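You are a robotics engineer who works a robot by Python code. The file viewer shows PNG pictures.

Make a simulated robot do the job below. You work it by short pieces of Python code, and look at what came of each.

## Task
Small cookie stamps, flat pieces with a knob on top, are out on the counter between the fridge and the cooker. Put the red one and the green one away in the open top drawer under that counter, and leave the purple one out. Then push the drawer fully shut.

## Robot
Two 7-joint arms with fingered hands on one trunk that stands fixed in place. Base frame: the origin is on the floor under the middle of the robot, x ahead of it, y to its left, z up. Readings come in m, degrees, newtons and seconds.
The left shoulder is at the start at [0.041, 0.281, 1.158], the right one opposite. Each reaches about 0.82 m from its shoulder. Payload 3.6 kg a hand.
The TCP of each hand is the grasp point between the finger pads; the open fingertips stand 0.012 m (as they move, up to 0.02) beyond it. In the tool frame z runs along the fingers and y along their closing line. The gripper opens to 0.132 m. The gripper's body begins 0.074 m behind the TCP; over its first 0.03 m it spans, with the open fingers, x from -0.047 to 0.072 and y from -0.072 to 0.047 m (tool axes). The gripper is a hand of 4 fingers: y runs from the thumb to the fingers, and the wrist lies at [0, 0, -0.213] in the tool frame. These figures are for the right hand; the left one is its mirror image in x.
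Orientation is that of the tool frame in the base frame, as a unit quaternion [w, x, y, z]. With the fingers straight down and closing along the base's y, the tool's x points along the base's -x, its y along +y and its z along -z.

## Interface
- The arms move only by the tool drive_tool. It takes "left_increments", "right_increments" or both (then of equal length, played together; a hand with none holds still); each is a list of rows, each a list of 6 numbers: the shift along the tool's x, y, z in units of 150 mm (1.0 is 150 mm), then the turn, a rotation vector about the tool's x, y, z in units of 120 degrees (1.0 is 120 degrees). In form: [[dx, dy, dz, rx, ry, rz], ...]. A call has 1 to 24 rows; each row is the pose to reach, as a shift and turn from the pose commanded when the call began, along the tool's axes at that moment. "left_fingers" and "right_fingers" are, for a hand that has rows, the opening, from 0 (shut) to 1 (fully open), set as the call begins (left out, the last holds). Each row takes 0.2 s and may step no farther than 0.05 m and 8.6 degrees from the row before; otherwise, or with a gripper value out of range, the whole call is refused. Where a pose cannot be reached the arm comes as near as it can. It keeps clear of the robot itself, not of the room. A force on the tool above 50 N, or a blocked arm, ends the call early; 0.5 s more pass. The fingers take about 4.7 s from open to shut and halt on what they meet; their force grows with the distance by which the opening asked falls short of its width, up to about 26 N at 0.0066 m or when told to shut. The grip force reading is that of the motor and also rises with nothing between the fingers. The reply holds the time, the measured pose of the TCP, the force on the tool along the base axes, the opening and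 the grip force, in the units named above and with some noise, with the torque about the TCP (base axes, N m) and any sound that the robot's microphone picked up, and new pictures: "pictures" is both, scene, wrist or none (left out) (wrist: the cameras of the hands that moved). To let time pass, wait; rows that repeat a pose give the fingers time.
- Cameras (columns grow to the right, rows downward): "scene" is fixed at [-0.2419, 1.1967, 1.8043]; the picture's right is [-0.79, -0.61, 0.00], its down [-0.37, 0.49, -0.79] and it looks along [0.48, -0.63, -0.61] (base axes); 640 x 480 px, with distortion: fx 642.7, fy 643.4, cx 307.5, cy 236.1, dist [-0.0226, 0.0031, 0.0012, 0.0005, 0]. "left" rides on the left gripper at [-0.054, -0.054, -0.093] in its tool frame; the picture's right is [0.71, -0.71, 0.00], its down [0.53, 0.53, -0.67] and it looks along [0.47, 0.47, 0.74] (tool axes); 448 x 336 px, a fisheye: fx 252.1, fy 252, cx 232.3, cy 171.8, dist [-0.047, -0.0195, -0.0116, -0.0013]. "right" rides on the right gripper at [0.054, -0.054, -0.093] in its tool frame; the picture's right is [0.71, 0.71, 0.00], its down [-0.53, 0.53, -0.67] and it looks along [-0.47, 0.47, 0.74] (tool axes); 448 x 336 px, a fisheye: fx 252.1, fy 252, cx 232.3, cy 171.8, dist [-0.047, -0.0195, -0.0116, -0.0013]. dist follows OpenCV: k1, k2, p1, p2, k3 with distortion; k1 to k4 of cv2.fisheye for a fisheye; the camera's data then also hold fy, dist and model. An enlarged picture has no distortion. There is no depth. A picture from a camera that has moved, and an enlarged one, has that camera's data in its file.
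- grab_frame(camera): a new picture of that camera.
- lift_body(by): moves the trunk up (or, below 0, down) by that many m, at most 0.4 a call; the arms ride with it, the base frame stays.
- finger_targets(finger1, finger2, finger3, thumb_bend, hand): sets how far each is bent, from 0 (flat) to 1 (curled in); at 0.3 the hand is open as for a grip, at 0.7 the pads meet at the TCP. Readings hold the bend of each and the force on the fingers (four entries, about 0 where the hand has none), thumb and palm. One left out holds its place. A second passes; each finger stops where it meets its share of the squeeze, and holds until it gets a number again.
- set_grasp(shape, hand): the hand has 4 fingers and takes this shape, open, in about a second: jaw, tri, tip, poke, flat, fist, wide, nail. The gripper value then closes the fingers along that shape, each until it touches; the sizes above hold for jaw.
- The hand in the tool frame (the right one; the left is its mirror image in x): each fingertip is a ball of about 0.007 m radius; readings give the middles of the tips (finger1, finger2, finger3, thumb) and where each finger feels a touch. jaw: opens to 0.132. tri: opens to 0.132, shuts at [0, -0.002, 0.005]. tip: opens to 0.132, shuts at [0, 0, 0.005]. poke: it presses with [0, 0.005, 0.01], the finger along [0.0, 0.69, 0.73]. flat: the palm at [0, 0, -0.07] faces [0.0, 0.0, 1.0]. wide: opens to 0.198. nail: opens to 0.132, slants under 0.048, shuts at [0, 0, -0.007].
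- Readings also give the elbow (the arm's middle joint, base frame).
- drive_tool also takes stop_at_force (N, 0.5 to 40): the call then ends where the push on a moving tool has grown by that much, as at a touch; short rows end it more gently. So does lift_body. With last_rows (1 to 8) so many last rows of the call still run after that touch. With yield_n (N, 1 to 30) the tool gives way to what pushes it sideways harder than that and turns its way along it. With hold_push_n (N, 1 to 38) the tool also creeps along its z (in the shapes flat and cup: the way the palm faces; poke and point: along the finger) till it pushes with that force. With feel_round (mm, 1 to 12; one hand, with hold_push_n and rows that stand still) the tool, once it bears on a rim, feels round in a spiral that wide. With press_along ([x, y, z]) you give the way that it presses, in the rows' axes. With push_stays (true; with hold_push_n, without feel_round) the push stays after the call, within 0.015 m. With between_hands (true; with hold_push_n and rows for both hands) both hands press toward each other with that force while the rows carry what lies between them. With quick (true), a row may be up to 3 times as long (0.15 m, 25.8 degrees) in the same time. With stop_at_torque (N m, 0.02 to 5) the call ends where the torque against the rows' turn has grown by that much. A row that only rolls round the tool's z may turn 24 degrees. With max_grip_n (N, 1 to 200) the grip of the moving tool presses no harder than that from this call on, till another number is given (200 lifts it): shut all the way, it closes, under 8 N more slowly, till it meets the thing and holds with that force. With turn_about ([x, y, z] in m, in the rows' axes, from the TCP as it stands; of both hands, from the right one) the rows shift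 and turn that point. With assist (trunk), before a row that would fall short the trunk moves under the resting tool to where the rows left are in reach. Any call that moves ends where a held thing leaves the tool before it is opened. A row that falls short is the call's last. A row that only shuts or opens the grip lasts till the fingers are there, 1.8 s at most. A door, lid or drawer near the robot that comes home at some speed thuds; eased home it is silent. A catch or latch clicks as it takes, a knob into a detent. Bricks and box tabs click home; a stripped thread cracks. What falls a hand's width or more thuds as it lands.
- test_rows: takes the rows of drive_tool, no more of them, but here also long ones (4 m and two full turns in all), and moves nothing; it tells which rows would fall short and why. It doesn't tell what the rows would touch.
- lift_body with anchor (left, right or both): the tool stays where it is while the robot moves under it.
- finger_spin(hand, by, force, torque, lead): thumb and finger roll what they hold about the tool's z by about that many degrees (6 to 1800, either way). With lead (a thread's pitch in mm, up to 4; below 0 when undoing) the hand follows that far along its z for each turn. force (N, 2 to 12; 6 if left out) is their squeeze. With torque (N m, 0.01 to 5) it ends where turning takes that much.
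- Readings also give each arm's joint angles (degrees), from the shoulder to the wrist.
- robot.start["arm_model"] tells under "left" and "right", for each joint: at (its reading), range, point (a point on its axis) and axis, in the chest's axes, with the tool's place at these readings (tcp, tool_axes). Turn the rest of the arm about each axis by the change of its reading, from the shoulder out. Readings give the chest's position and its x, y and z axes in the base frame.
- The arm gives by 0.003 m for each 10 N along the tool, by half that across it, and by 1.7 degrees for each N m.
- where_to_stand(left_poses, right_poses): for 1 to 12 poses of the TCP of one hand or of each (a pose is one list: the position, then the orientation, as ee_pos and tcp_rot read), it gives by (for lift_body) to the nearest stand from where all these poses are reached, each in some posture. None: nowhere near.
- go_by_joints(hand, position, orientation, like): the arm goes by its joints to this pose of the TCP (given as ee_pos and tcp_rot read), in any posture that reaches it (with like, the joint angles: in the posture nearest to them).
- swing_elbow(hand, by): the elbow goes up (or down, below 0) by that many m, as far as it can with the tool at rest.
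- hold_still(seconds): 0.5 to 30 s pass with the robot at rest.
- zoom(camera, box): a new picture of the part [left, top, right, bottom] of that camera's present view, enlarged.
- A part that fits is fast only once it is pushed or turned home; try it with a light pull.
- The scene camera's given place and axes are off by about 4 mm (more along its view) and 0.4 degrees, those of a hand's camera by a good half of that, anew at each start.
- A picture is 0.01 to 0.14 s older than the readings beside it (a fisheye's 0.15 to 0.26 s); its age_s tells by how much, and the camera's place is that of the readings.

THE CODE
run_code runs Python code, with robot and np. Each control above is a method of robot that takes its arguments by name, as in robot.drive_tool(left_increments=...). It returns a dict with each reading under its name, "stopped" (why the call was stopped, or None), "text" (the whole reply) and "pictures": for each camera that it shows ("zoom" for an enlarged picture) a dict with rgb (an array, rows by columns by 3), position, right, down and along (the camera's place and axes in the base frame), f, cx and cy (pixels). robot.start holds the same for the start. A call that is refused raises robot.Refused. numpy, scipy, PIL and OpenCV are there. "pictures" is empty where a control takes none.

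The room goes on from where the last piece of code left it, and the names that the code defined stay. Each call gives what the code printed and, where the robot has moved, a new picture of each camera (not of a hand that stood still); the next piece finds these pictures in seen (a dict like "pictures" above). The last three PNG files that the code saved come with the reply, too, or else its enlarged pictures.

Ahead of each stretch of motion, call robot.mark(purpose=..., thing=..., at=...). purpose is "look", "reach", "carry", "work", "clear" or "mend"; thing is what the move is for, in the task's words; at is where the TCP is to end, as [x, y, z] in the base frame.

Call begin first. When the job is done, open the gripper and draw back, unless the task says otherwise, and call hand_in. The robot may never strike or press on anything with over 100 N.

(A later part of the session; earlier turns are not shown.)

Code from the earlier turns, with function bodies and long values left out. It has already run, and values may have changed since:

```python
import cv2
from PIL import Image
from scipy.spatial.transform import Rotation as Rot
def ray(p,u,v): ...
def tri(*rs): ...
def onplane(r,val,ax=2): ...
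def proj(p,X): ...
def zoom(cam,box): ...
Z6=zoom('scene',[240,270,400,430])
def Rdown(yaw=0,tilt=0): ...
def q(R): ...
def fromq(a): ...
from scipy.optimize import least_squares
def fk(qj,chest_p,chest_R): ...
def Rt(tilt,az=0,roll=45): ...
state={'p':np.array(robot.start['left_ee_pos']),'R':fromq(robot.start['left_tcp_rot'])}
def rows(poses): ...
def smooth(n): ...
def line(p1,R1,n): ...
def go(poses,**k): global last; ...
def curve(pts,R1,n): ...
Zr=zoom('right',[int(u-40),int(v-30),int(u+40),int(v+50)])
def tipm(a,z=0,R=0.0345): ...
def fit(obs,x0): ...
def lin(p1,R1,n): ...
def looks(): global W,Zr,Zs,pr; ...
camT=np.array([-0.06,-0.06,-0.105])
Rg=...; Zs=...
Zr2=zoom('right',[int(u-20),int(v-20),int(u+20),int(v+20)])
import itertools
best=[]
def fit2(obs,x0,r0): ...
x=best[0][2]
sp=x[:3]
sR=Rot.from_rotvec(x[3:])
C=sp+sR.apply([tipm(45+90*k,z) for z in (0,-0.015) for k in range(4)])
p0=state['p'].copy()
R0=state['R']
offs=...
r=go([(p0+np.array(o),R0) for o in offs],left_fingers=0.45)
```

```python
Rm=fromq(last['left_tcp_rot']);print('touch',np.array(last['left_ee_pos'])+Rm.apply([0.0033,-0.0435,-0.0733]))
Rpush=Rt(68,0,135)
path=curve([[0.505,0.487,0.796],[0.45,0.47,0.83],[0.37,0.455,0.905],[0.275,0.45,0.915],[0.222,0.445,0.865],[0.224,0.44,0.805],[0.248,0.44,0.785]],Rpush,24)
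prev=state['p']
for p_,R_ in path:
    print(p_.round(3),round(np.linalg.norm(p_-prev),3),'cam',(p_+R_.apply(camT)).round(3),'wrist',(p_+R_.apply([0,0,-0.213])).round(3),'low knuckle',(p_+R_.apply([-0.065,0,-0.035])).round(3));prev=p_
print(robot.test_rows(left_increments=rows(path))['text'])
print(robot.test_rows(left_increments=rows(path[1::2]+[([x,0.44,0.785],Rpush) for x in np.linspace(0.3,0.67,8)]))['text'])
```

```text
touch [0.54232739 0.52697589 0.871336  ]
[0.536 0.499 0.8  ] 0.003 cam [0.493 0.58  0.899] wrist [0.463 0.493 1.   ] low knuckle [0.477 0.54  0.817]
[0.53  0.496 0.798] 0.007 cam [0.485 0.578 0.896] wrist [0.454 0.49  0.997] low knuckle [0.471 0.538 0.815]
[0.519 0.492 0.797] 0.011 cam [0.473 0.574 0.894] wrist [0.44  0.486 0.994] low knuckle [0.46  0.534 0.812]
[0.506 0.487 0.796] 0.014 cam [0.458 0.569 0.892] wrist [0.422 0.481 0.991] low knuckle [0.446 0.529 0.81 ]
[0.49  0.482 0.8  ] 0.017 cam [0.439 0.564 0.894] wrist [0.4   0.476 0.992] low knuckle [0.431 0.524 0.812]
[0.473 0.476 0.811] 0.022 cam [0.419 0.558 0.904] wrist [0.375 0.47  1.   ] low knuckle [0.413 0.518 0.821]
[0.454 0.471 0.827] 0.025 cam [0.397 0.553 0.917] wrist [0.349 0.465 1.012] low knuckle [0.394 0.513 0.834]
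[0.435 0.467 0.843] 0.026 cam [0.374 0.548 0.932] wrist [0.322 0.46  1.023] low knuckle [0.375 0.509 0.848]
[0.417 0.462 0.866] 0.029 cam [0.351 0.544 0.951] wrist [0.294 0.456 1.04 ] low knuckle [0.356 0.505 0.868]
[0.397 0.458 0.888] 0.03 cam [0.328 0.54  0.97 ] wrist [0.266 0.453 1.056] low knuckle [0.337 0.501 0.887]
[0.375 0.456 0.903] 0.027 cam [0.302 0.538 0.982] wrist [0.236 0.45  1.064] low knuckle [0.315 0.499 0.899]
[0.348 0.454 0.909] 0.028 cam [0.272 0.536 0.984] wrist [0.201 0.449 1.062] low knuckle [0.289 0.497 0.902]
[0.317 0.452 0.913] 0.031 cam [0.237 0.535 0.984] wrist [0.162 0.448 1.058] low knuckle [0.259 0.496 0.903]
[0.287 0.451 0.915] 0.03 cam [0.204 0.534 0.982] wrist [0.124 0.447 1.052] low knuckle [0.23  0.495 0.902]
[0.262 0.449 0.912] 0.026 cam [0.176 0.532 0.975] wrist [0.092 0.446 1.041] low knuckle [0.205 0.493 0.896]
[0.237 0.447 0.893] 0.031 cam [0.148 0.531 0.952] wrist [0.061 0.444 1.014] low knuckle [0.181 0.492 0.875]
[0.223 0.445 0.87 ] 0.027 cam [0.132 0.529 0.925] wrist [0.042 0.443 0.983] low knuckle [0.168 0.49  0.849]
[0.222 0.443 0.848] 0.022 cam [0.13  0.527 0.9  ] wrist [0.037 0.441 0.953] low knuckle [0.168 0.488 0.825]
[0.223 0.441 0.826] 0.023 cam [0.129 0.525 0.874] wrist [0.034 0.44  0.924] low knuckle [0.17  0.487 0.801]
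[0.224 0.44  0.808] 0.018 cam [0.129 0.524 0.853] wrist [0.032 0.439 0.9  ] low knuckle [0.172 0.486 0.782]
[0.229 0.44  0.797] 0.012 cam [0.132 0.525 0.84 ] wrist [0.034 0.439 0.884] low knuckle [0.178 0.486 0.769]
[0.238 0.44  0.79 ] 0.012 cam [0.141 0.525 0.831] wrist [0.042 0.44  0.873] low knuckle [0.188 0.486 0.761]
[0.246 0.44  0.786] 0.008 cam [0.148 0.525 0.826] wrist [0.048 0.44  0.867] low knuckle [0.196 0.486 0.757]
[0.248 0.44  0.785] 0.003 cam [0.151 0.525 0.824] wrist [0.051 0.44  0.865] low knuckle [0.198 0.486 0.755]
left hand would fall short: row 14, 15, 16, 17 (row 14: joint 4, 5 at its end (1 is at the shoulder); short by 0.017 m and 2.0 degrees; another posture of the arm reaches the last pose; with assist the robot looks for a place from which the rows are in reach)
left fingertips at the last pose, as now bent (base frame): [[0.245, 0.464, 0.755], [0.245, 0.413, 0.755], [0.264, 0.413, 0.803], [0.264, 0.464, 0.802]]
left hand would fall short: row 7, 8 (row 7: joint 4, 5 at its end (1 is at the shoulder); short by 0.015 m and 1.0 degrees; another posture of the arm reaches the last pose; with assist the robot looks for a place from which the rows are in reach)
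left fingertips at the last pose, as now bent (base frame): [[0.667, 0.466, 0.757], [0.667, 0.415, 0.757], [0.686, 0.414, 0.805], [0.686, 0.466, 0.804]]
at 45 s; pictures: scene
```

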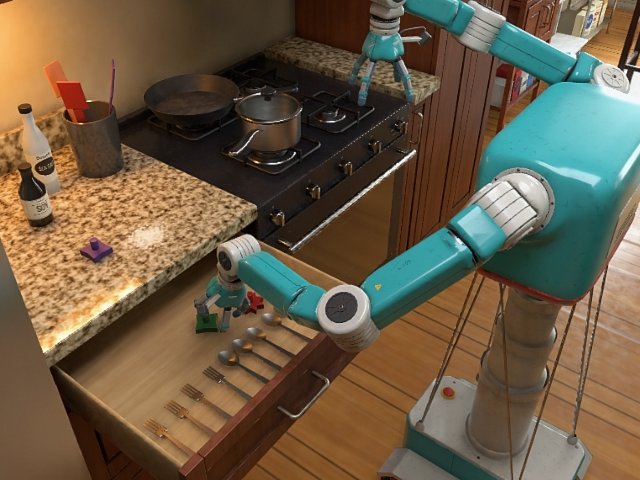

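```python
for az,yy,tl in ((-12,0.47,66),(-15,0.49,66),(-20,0.5,64)):
    Rpush=Rt(tl,az,135)
    path=curve([[0.505,0.487,0.796],[0.45,0.478,0.83],[0.37,yy,0.90],[0.275,yy,0.908],[0.224,yy-0.02,0.865],[0.226,0.43,0.808],[0.248,0.425,0.785]],Rpush,24)
    t=robot.test_rows(left_increments=rows(path))['text'];print(az,yy,t)
    t2=robot.test_rows(left_increments=rows(path[1::2]+[([x,0.425,0.785],Rpush) for x in np.linspace(0.3,0.67,8)]))['text'];print(t2)
    if t.startswith('every') and t2.startswith('every'): break
for p_,R_ in path:
    print(p_.round(3),'cam',(p_+R_.apply(camT)).round(3),'wrist',(p_+R_.apply([0,0,-0.213])).round(3),'low knuckle',(p_+R_.apply([-0.055,0,-0.035])).round(3))
```

```text
-12 0.47 every row is in reach
left fingertips at the last pose, as now bent (base frame): [[0.25, 0.45, 0.755], [0.239, 0.4, 0.755], [0.259, 0.395, 0.803], [0.27, 0.446, 0.802]]
every row is in reach
left fingertips at the last pose, as now bent (base frame): [[0.672, 0.451, 0.757], [0.661, 0.401, 0.757], [0.681, 0.397, 0.804], [0.692, 0.447, 0.803]]
[0.536 0.499 0.8  ] cam [0.493 0.58  0.899] wrist [0.463 0.493 1.   ] low knuckle [0.485 0.534 0.82 ]
[0.53  0.496 0.798] cam [0.486 0.578 0.896] wrist [0.455 0.49  0.997] low knuckle [0.478 0.531 0.817]
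[0.52  0.492 0.797] cam [0.475 0.574 0.894] wrist [0.441 0.487 0.994] low knuckle [0.468 0.527 0.814]
[0.507 0.487 0.796] cam [0.46  0.57  0.892] wrist [0.423 0.483 0.992] low knuckle [0.455 0.523 0.813]
[0.491 0.484 0.799] cam [0.442 0.567 0.894] wrist [0.401 0.481 0.992] low knuckle [0.439 0.52  0.814]
[0.474 0.481 0.811] cam [0.422 0.565 0.903] wrist [0.377 0.48  1.001] low knuckle [0.421 0.518 0.824]
[0.455 0.479 0.826] cam [0.401 0.564 0.916] wrist [0.35  0.479 1.012] low knuckle [0.403 0.516 0.837]
[0.435 0.476 0.843] cam [0.379 0.562 0.93 ] wrist [0.323 0.479 1.024] low knuckle [0.383 0.515 0.851]
[0.416 0.473 0.865] cam [0.357 0.561 0.949] wrist [0.296 0.479 1.04 ] low knuckle [0.365 0.513 0.871]
[0.396 0.471 0.886] cam [0.335 0.56  0.967] wrist [0.268 0.479 1.055] low knuckle [0.345 0.511 0.889]
[0.374 0.47  0.899] cam [0.31  0.56  0.977] wrist [0.237 0.481 1.062] low knuckle [0.323 0.511 0.9  ]
[0.346 0.47  0.903] cam [0.281 0.561 0.978] wrist [0.202 0.484 1.059] low knuckle [0.297 0.512 0.901]
[0.316 0.47  0.906] cam [0.248 0.563 0.977] wrist [0.164 0.487 1.055] low knuckle [0.267 0.513 0.902]
[0.287 0.47  0.908] cam [0.217 0.564 0.975] wrist [0.128 0.49  1.048] low knuckle [0.239 0.514 0.901]
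[0.261 0.468 0.905] cam [0.19  0.564 0.968] wrist [0.096 0.491 1.038] low knuckle [0.215 0.513 0.895]
[0.237 0.46  0.888] cam [0.164 0.557 0.948] wrist [0.066 0.486 1.013] low knuckle [0.191 0.505 0.876]
[0.224 0.451 0.867] cam [0.15  0.549 0.924] wrist [0.049 0.48  0.985] low knuckle [0.18  0.497 0.853]
[0.224 0.443 0.847] cam [0.15  0.542 0.9  ] wrist [0.045 0.475 0.958] low knuckle [0.181 0.489 0.832]
[0.225 0.436 0.826] cam [0.15  0.536 0.877] wrist [0.042 0.47  0.93 ] low knuckle [0.183 0.482 0.809]
[0.226 0.43  0.81 ] cam [0.15  0.532 0.858] wrist [0.04  0.467 0.908] low knuckle [0.185 0.478 0.791]
[0.231 0.428 0.799] cam [0.155 0.53  0.844] wrist [0.043 0.466 0.892] low knuckle [0.191 0.475 0.779]
[0.24  0.426 0.791] cam [0.163 0.529 0.835] wrist [0.05  0.465 0.881] low knuckle [0.2   0.474 0.77 ]
[0.246 0.425 0.787] cam [0.17  0.528 0.83 ] wrist [0.056 0.465 0.874] low knuckle [0.207 0.473 0.765]
[0.248 0.425 0.785] cam [0.172 0.528 0.828] wrist [0.058 0.465 0.872] low knuckle [0.209 0.473 0.764]
at 45 s; pictures: scene
```

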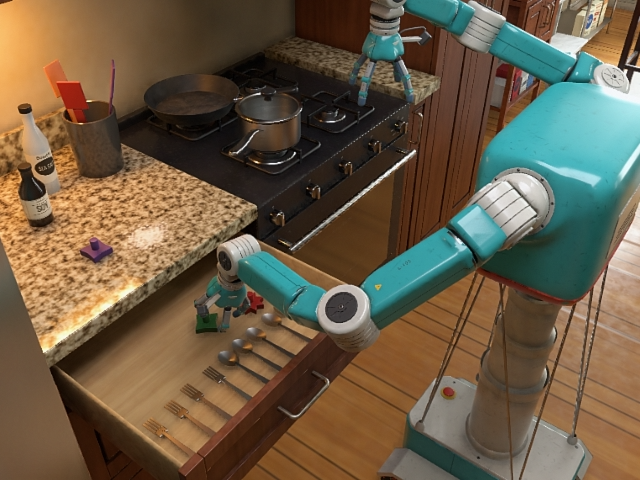

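```python
robot.mark(purpose='reach',thing='top drawer',at=[0.248,0.425,0.785])
r=go(path,left_fingers=0.12,max_grip_n=200)
Zs=zoom('scene',[150,260,390,440])
```

```text
clock: 50.4
left_ee_pos: [0.2466, 0.4232, 0.7795]
left_tcp_rot: [-0.155, 0.737, -0.4, 0.523]
left_wrist_force: [-2.4, 0.0, 1.2]
left_ft_torque: [-0.04, -0.05, 0.03]
left_gripper_width: 0.016
left_finger_force: 0.1
left_shape: jaw
left_bend: [0.65, 0.65, 0.65, 0.65]
left_finger forces: [0.0, 0.1, 0.1, 0.1, 2.7, 0.0]
left_fingertips: [[-0.0144, 0.0003, 0.005], [0.0002, 0.014, 0.0055], [0.0148, 0.0008, 0.0061], [0.0001, -0.0122, 0.0045]]
left_touch: [-, -, -, [0.0035, -0.014, 0.0115]]
left_joint angles: [-49.1, 61.0, -11.2, 121.0, -103.8, -16.9, 11.7]
left_elbow: [-0.1472, 0.5362, 1.0628]
left joints allow a turn about the tool's z of: [230.0, -160.0]
trunk travel left (down, up): [-0.429, 0.247]
chest position: [0.0056, -0.0008, 1.15]
chest axes: [[0.9996, 0.0, -0.0276], [0.0, 1.0, 0.0], [0.0276, 0.0, 0.9996]]
stops so far: 1, the hardest at 54 N
cmd [0.248 0.425 0.785] rot err [ 0.07  0.05 -0.01]
at 50 s; pictures: scene, left, 244_zoom.png
```

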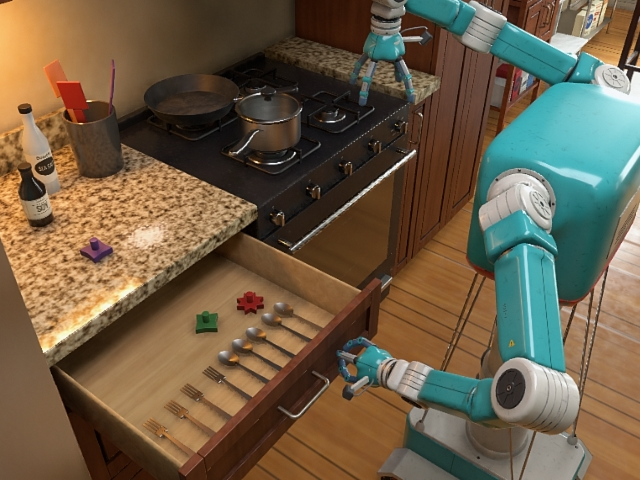

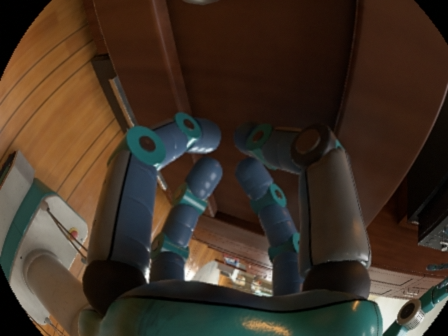

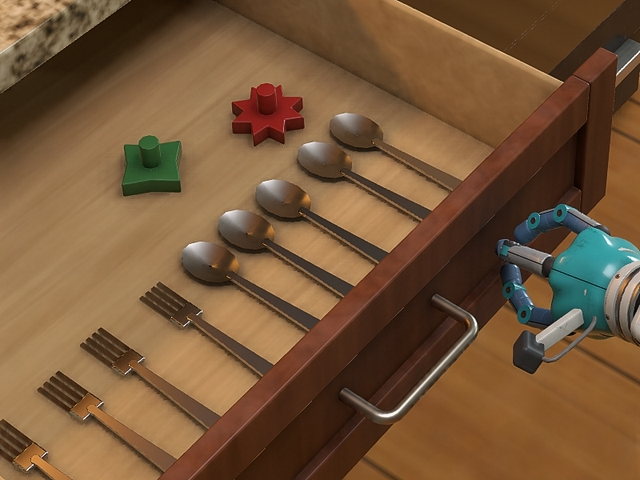

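```python
robot.mark(purpose='work',thing='top drawer',at=[0.61,0.425,0.785])
r=go(line([0.555,0.425,0.785],Rpush,22))
Zs=zoom('scene',[30,210,350,450])
```

```text
clock: 55.0
left_ee_pos: [0.5541, 0.4228, 0.7811]
left_tcp_rot: [-0.155, 0.737, -0.4, 0.522]
left_wrist_force: [-5.6, -2.0, -0.9]
left_ft_torque: [0.01, -0.04, 0.01]
left_gripper_width: 0.016
left_finger_force: 0.0
left_shape: jaw
left_bend: [0.65, 0.65, 0.65, 0.65]
left_finger forces: [0.1, 0.1, 0.0, 0.0, 6.0, 0.1]
left_fingertips: [[-0.0144, 0.0003, 0.005], [0.0002, 0.014, 0.0055], [0.0148, 0.0008, 0.0061], [0.0001, -0.0138, 0.0045]]
left_touch: [-, -, -, [0.0035, -0.0154, 0.0117]]
left_joint angles: [4.8, 31.0, 1.5, 87.1, -122.8, 28.4, 16.1]
left_elbow: [0.0735, 0.4417, 0.8858]
left joints allow a turn about the tool's z of: [260.0, -210.0]
trunk travel left (down, up): [-0.429, 0.247]
chest position: [0.0058, 0.0012, 1.1515]
chest axes: [[0.9996, 0.0, -0.0276], [0.0, 1.0, 0.0002], [0.0276, -0.0002, 0.9996]]
stops so far: 1, the hardest at 54 N
cmd [0.555 0.425 0.785] rot err [ 0.03 -0.03  0.01]
at 55 s; pictures: scene, left, 247_zoom.png
```

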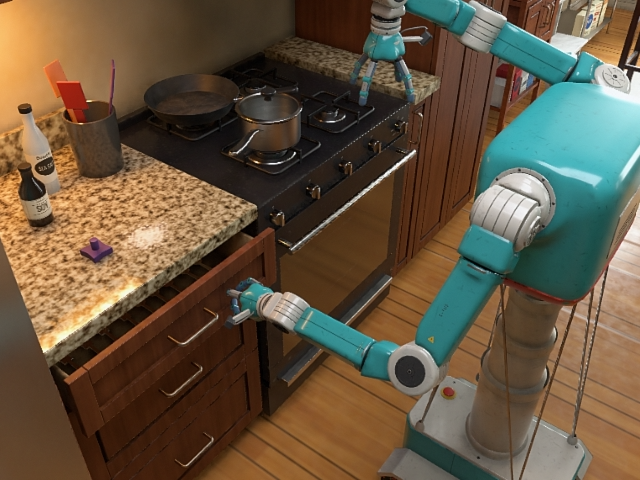

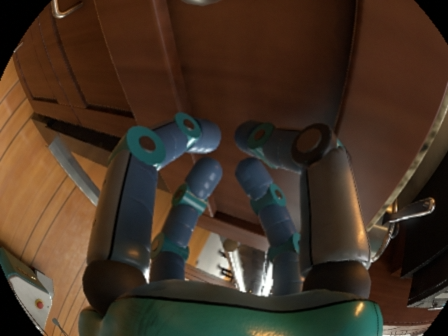

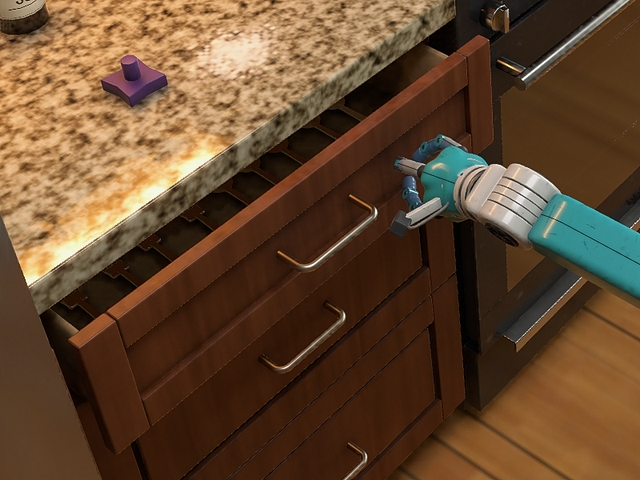

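```python
a=onplane(ray(Zs,305,269),0.6128,1);b=onplane(ray(Zs,281,371),0.6128,1)
print(a,b,onplane(ray(Zs,375,214),0.5136,1),onplane(ray(Zs,344,318),0.5136,1))
gap=b[0]-a[0];print('gap',gap)
if 0.02<gap<0.11:
    robot.mark(purpose='work',thing='top drawer',at=[0.555+gap,0.425,0.785])
    r=go(lin([0.555+gap+0.02,0.425,0.785],Rpush,18),stop_at_force=12)
Zs=zoom('scene',[30,210,350,450])
```

```text
[0.5441 0.6128 0.7825] [0.6259 0.6128 0.548 ] [0.5348 0.5136 0.7922] [0.616  0.5136 0.5601]
gap 0.08179999999999998
clock: 59.5
left_ee_pos: [0.6373, 0.4254, 0.781]
left_tcp_rot: [-0.155, 0.737, -0.4, 0.522]
left_wrist_force: [-10.4, -2.1, 1.2]
left_ft_torque: [0.0, -0.13, 0.03]
left_gripper_width: 0.0151
left_finger_force: 0.1
left_shape: jaw
left_bend: [0.65, 0.65, 0.65, 0.66]
left_finger forces: [0.1, 0.1, 0.0, 0.1, 11.0, 0.0]
left_fingertips: [[-0.0144, 0.0003, 0.005], [0.0002, 0.014, 0.0055], [0.0148, 0.0008, 0.0061], [0.0007, -0.0146, 0.0049]]
left_touch: [-, -, -, [0.0039, -0.0137, 0.0122]]
left_joint angles: [21.1, 30.9, -2.9, 66.0, -114.0, 25.5, 6.4]
left_elbow: [0.1629, 0.4318, 0.9099]
left joints allow a turn about the tool's z of: [260.0, -220.0]
trunk travel left (down, up): [-0.429, 0.247]
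chest position: [0.0056, -0.0002, 1.152]
chest axes: [[0.9996, 0.0, -0.027], [0.0, 1.0, 0.0001], [0.027, -0.0001, 0.9996]]
heard: thud
stops so far: 1, the hardest at 54 N
stopped in row 18 (left hand): the force on the tool changed by as much as was asked; the commanded pose now lies on the row's line, as far along as the tool got
cmd [0.6568 0.425  0.785 ] rot err [ 0.03 -0.03  0.01]
at 59 s; pictures: scene, left, 250_zoom.png
```

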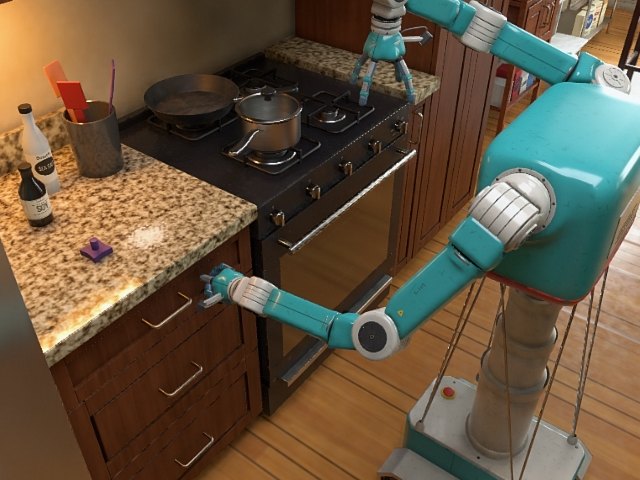

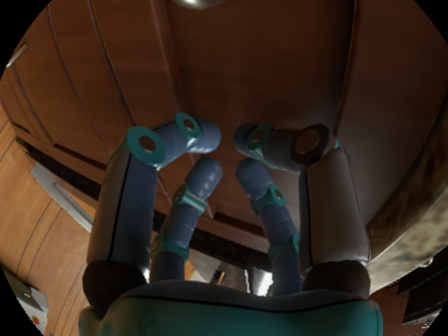

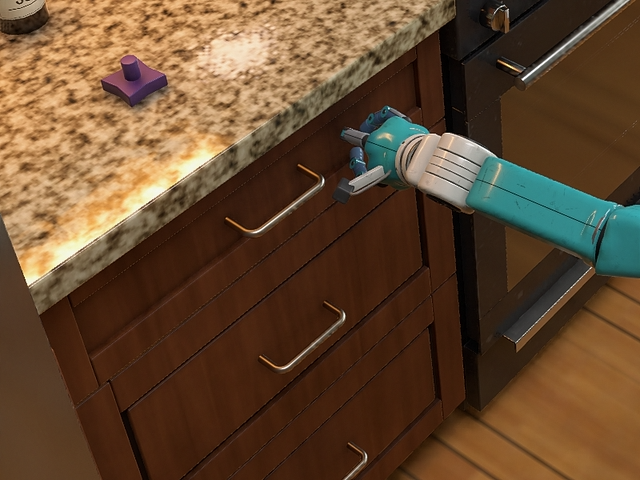

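```python
robot.mark(purpose='clear',thing='top drawer',at=[0.48,0.425,0.785])
r=go(line([0.48,0.425,0.781],state['R'],12),left_fingers=1.0)
Zs=zoom('scene',[30,210,350,450])
print(onplane(ray(Zs,251,235),0.6128,1),onplane(ray(Zs,281,371),0.6128,1),onplane(ray(Zs,322,181),0.5136,1),onplane(ray(Zs,344,318),0.5136,1))
Zt=zoom('scene',[45,370,135,440])
Zu=zoom('scene',[0,20,440,300])
```

```text
clock: 62.4
left_ee_pos: [0.483, 0.4253, 0.7802]
left_tcp_rot: [-0.155, 0.737, -0.398, 0.523]
left_wrist_force: [0.2, -0.3, -0.5]
left_ft_torque: [-0.03, -0.02, 0.04]
left_gripper_width: 0.1318
left_finger_force: 0.0
left_shape: jaw
left_bend: [0.3, 0.3, 0.3, 0.27]
left_finger forces: [0.0, 0.1, 0.0, 0.0, 0.0, 0.0]
left_fingertips: [[-0.073, 0.0, 0.0047], [0.0, 0.0732, 0.005], [0.0727, 0.0002, 0.0049], [0.0007, -0.0735, 0.0047]]
left_joint angles: [-7.6, 31.0, 4.1, 99.6, -123.3, 28.2, 17.4]
left_elbow: [0.0039, 0.4461, 0.8878]
left joints allow a turn about the tool's z of: [250.0, -200.0]
trunk travel left (down, up): [-0.429, 0.247]
chest position: [0.0063, 0.0004, 1.1516]
chest axes: [[0.9996, 0.0, -0.0281], [0.0, 1.0, 0.0], [0.0281, 0.0, 0.9996]]
stops so far: 1, the hardest at 54 N
cmd [0.48  0.425 0.781] rot err [ 0.17  0.05 -0.19]
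[0.6297 0.6128 0.7806] [0.6259 0.6128 0.548 ] [0.618  0.5136 0.7946] [0.616  0.5136 0.5601]
at 62 s; pictures: scene, left, 253_zoom.png, 254_zoom.png, 255_zoom.png
```

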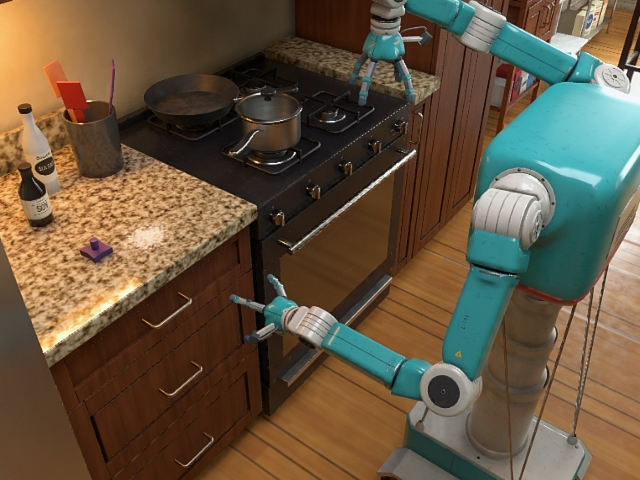

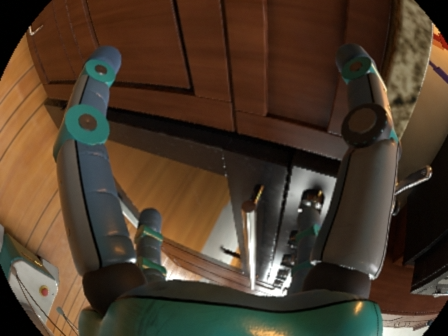

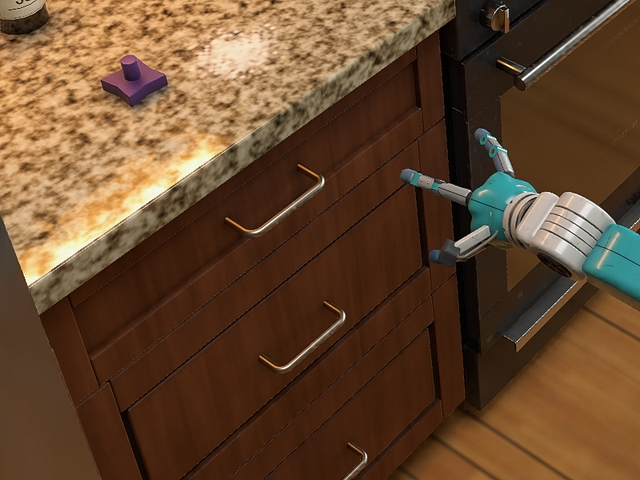

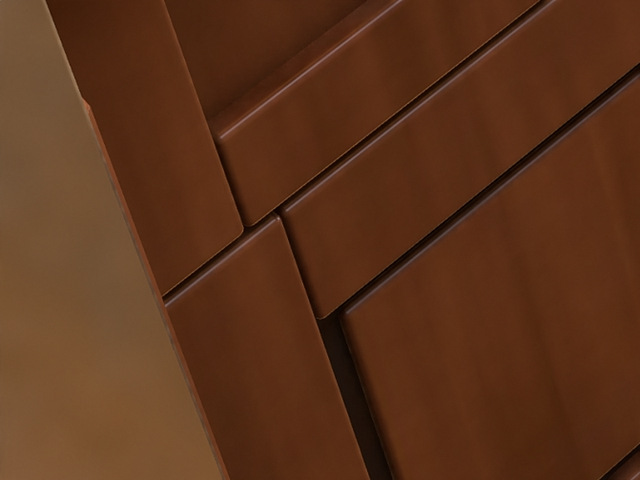

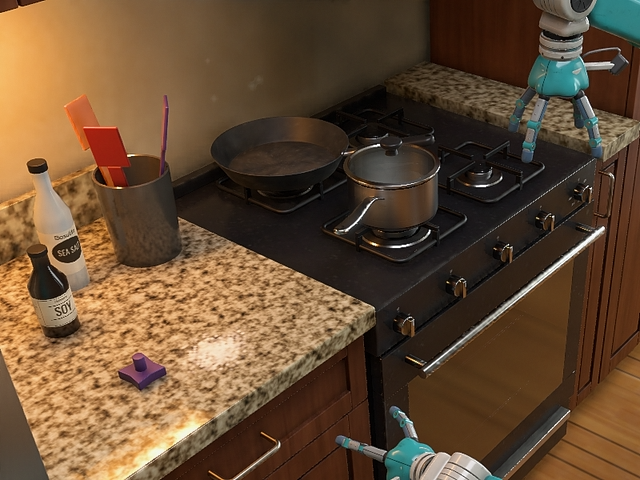

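Request:
hand_in()

```text
Handed in.
```

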